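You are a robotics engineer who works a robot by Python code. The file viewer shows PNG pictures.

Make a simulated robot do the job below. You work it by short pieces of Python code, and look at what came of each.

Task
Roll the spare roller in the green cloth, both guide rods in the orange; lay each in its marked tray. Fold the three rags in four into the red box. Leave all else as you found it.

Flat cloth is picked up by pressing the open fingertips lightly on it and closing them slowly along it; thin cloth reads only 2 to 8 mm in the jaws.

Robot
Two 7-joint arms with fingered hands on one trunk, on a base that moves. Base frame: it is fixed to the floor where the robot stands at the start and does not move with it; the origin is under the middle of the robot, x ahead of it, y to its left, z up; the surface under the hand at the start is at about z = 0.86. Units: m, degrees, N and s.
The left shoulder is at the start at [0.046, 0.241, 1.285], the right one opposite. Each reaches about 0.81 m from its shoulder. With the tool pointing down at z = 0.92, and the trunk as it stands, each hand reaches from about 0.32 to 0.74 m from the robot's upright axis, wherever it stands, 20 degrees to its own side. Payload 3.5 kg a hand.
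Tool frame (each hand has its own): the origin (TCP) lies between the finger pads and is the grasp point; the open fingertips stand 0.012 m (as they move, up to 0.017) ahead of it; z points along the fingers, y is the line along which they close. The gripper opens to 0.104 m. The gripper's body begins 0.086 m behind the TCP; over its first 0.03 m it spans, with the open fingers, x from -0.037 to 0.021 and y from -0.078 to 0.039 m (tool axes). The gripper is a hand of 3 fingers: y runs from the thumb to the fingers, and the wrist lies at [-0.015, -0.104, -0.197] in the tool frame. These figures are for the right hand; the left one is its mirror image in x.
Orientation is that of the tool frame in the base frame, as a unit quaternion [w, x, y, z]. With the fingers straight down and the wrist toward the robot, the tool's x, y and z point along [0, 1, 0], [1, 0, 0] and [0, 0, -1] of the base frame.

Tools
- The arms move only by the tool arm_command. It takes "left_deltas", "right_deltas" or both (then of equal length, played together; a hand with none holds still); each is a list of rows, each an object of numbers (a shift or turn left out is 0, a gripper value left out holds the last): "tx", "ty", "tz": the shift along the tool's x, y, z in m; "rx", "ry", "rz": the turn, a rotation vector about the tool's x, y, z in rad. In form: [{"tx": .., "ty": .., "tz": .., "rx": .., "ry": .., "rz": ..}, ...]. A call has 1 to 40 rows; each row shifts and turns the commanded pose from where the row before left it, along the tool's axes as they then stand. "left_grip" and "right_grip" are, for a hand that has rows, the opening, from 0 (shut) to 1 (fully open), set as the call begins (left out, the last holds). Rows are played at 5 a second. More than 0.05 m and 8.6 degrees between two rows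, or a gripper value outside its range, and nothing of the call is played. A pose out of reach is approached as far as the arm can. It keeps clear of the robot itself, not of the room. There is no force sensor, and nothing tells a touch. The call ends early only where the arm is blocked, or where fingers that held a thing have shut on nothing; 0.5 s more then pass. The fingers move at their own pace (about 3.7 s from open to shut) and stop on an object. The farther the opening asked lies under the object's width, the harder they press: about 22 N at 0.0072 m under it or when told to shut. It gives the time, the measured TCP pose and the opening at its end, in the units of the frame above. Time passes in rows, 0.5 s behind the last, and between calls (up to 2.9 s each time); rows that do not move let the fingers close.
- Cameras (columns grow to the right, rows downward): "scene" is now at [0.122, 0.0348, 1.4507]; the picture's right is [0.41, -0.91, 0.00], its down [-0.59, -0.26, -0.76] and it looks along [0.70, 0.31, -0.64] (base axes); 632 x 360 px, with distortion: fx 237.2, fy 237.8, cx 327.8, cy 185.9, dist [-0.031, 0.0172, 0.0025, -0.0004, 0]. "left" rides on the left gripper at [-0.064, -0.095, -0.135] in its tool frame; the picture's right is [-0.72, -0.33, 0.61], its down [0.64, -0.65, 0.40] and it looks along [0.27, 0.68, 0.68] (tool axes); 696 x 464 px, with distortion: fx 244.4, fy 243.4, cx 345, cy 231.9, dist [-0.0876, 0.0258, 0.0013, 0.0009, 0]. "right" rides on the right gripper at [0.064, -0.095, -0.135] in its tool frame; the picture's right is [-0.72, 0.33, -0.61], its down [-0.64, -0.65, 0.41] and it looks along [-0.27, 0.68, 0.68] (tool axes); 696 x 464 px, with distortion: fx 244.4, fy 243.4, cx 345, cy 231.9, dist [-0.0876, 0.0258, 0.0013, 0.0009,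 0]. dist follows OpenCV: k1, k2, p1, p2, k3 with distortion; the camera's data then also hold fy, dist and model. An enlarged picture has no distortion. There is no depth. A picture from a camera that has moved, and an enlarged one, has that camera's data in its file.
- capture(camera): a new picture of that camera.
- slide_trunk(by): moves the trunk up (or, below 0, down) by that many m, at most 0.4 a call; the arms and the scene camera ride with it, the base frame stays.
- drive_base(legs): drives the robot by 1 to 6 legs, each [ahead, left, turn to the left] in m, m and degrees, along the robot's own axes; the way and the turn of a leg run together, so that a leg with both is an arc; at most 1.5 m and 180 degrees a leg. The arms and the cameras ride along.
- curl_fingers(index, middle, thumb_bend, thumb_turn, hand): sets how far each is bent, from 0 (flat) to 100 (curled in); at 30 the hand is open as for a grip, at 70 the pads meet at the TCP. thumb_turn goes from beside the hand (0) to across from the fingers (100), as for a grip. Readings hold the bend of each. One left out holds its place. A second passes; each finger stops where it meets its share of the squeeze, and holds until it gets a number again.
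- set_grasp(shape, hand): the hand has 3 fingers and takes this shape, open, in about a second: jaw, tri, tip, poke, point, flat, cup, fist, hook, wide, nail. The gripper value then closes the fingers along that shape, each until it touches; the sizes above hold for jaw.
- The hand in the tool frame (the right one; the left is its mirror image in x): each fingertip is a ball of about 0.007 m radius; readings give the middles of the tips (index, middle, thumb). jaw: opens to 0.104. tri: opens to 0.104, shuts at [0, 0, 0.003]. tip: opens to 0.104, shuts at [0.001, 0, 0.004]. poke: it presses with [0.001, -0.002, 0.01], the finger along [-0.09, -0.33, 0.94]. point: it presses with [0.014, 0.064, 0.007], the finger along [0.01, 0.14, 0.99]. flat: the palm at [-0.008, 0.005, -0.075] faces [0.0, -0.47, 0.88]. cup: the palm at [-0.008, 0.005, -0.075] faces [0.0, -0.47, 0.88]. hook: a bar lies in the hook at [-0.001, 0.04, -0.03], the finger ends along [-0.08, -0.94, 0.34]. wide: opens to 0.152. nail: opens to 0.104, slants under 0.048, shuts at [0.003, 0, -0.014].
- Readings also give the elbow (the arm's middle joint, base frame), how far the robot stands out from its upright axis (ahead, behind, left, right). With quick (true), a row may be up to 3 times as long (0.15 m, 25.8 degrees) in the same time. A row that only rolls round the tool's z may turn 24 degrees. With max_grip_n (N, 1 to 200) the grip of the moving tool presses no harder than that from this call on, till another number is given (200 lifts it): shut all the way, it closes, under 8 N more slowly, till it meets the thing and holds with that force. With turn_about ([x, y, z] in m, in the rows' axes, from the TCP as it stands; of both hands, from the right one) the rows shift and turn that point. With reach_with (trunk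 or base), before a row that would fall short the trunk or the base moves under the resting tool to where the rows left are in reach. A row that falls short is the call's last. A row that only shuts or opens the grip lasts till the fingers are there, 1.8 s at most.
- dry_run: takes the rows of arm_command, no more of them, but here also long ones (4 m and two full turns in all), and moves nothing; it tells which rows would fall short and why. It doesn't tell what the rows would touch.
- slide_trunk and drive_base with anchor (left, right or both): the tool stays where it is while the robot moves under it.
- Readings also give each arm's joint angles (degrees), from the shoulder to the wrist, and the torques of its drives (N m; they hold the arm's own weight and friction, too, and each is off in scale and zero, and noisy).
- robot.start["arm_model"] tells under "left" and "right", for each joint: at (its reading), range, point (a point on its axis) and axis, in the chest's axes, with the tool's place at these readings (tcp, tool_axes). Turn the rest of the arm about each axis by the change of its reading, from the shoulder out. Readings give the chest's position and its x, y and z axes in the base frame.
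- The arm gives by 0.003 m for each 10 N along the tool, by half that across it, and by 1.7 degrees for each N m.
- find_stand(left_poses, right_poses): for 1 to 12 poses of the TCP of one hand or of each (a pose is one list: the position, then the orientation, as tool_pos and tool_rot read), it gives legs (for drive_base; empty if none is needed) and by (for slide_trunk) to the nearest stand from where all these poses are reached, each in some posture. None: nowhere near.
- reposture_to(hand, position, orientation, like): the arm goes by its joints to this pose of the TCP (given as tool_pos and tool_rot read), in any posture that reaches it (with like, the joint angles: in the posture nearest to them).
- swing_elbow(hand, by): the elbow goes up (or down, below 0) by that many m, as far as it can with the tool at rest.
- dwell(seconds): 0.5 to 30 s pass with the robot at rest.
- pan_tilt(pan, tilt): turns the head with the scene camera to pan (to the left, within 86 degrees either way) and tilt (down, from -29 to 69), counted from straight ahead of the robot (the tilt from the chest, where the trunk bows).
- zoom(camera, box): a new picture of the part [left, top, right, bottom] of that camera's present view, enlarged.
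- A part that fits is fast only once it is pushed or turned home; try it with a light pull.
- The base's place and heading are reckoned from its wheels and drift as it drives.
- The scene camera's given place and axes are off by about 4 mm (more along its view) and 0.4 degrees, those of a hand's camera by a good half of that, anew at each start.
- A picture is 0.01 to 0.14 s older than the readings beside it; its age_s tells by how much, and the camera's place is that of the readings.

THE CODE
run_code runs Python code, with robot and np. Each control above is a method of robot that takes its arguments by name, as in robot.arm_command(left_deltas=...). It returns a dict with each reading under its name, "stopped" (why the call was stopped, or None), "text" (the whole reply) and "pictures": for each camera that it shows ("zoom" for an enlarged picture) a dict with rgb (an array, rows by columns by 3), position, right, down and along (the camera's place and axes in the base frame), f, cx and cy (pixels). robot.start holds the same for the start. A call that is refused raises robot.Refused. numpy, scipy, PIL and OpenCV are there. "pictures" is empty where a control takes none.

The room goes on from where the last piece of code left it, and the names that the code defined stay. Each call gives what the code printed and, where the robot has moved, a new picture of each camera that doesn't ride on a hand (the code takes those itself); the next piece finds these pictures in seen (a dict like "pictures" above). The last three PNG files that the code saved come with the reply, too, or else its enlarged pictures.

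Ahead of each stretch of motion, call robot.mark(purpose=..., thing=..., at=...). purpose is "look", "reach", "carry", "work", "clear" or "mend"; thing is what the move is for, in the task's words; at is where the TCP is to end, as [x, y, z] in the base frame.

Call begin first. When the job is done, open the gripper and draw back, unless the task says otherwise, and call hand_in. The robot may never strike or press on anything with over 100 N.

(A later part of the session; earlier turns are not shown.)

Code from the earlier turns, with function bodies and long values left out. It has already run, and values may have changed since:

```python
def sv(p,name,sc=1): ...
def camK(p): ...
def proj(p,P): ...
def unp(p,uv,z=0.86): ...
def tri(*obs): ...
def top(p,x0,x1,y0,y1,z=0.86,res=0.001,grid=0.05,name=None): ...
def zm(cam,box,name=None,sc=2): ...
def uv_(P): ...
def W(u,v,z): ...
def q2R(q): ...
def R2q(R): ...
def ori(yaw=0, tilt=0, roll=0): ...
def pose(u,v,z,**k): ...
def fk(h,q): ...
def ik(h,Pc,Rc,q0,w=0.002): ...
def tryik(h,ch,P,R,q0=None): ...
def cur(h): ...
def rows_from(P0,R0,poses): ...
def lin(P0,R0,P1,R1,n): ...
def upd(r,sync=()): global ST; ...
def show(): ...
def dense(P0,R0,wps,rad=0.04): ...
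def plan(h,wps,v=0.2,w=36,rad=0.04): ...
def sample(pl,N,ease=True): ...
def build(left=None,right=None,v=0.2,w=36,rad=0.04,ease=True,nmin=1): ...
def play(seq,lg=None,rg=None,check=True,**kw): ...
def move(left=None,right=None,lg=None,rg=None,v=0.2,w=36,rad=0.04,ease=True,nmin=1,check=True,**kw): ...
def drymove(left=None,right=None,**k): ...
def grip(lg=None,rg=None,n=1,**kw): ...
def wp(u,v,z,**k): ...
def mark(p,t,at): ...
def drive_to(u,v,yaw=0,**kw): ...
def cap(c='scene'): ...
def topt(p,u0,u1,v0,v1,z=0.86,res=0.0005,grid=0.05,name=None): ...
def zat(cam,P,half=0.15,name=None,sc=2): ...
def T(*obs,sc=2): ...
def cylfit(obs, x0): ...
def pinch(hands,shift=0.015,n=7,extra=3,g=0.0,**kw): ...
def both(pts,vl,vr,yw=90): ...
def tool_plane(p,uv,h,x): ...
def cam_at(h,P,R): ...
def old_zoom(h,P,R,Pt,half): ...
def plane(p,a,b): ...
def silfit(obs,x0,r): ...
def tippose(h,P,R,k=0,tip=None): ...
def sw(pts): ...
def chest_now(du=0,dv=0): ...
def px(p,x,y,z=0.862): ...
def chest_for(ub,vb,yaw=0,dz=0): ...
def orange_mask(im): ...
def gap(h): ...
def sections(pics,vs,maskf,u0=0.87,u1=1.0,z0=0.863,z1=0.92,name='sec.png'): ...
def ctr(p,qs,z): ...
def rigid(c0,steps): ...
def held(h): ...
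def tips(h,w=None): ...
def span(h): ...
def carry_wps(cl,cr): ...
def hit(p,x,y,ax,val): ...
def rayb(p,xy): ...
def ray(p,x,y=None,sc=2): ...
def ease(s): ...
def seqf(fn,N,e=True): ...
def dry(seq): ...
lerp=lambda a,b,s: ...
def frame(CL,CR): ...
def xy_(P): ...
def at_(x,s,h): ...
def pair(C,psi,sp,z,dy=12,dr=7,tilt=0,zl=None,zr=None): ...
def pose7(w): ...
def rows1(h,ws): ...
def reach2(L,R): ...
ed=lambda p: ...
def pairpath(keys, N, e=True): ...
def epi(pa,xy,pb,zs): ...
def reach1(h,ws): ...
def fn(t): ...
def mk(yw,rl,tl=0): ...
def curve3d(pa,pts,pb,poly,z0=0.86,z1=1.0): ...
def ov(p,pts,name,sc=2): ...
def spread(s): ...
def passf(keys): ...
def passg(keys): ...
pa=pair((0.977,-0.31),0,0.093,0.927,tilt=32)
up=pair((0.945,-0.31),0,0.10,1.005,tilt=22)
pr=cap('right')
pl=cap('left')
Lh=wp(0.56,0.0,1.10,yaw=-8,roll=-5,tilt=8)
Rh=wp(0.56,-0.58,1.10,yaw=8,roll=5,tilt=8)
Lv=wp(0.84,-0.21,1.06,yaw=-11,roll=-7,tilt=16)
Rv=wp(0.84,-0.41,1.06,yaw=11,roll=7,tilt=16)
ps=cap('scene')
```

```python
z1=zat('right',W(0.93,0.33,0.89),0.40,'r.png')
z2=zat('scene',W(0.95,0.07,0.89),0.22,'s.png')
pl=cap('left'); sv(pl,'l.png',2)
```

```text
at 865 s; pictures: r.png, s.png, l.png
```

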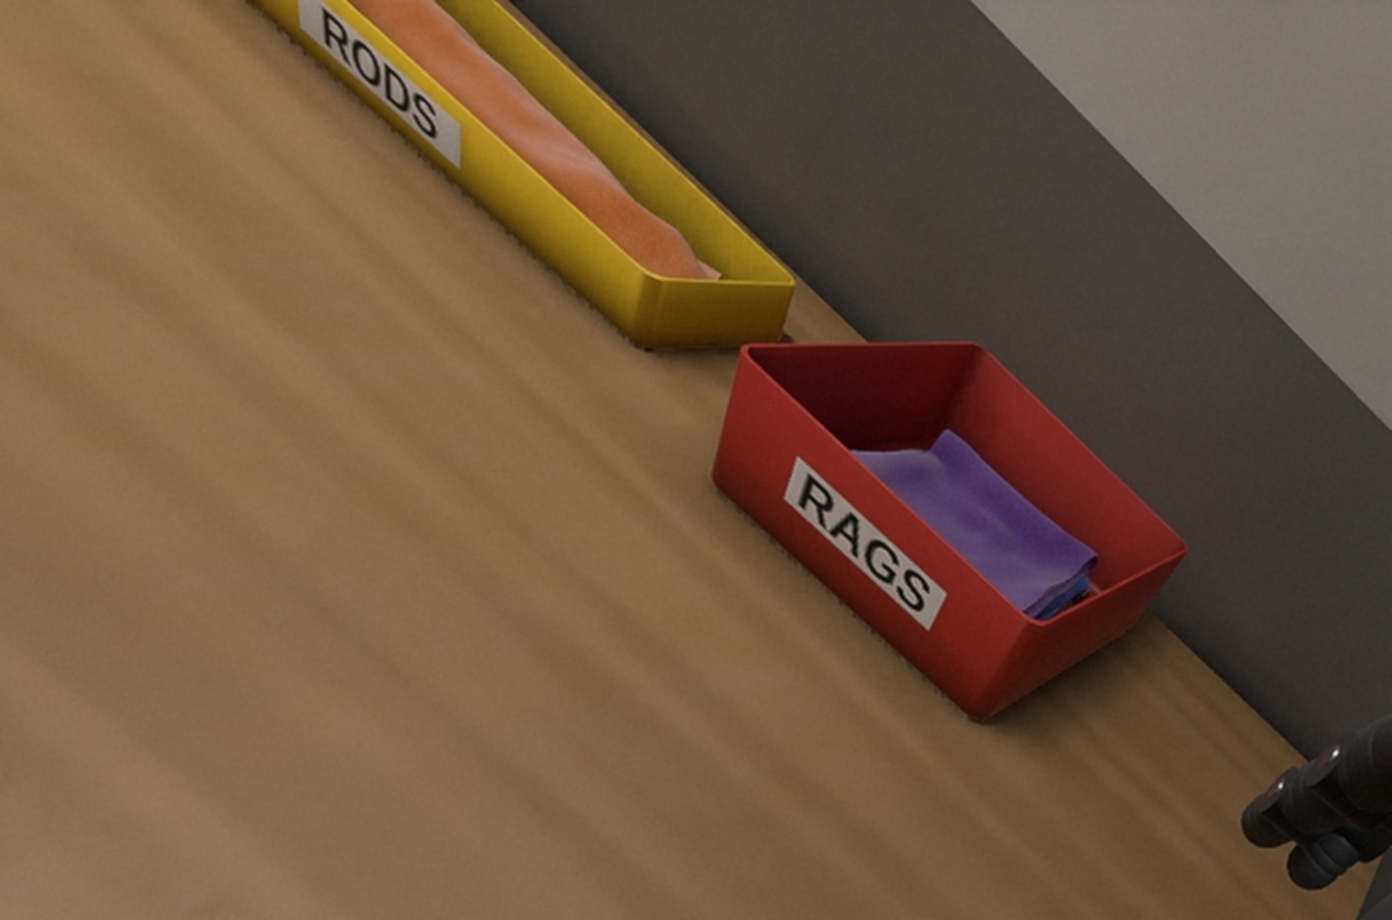

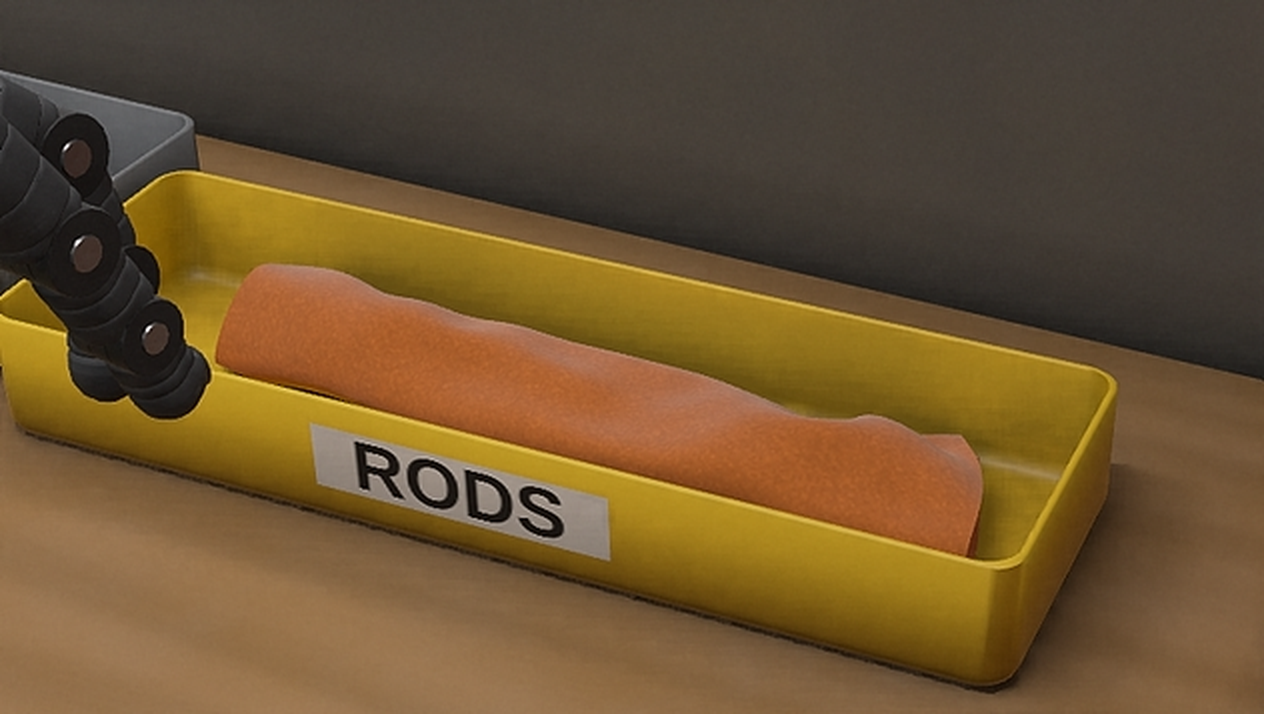

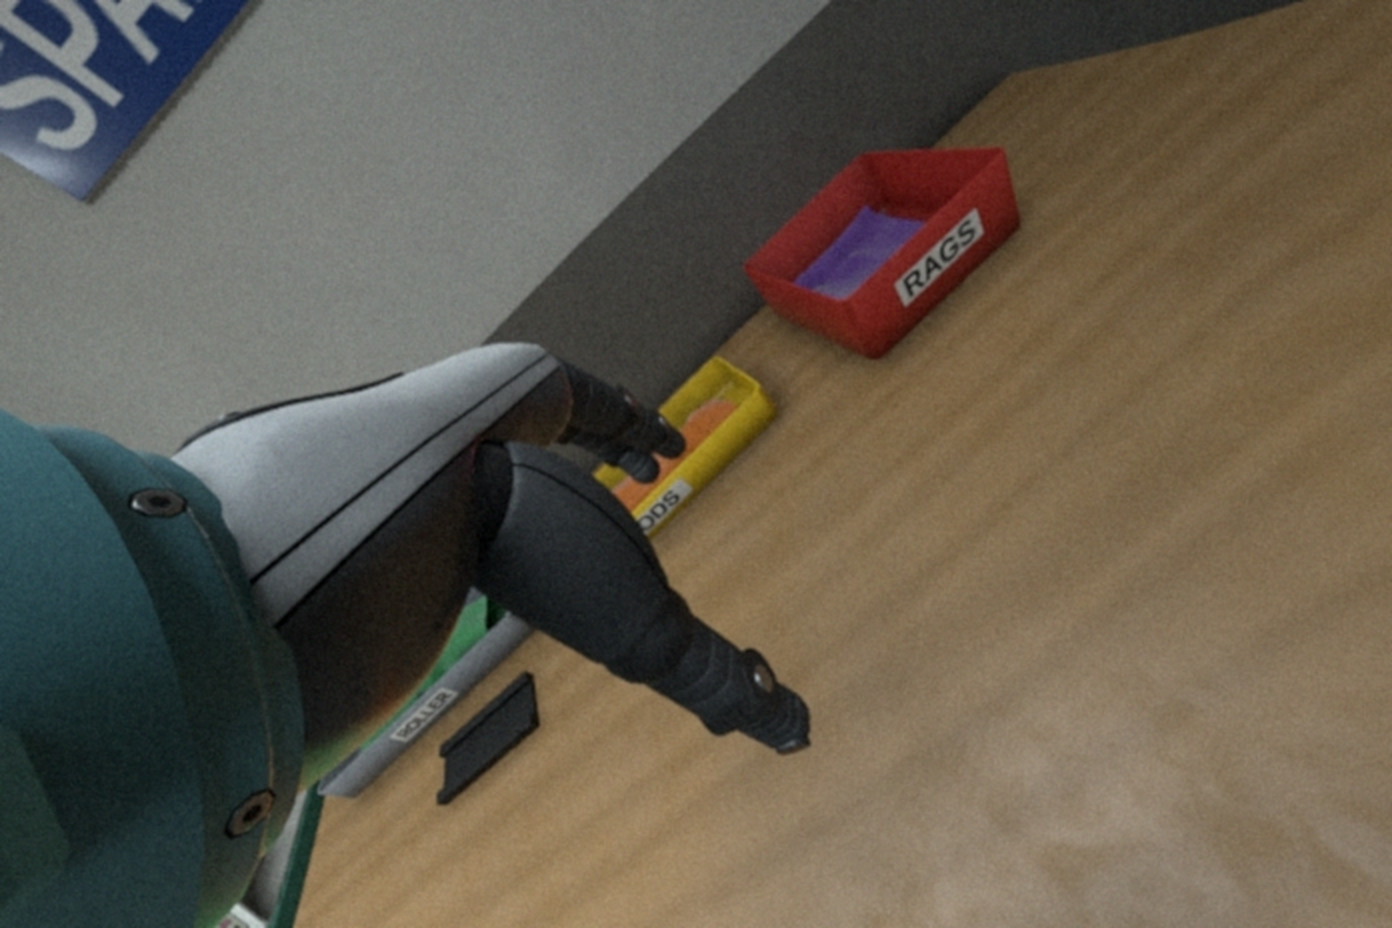

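Request:
hand_in()

```text
Handed in.
```

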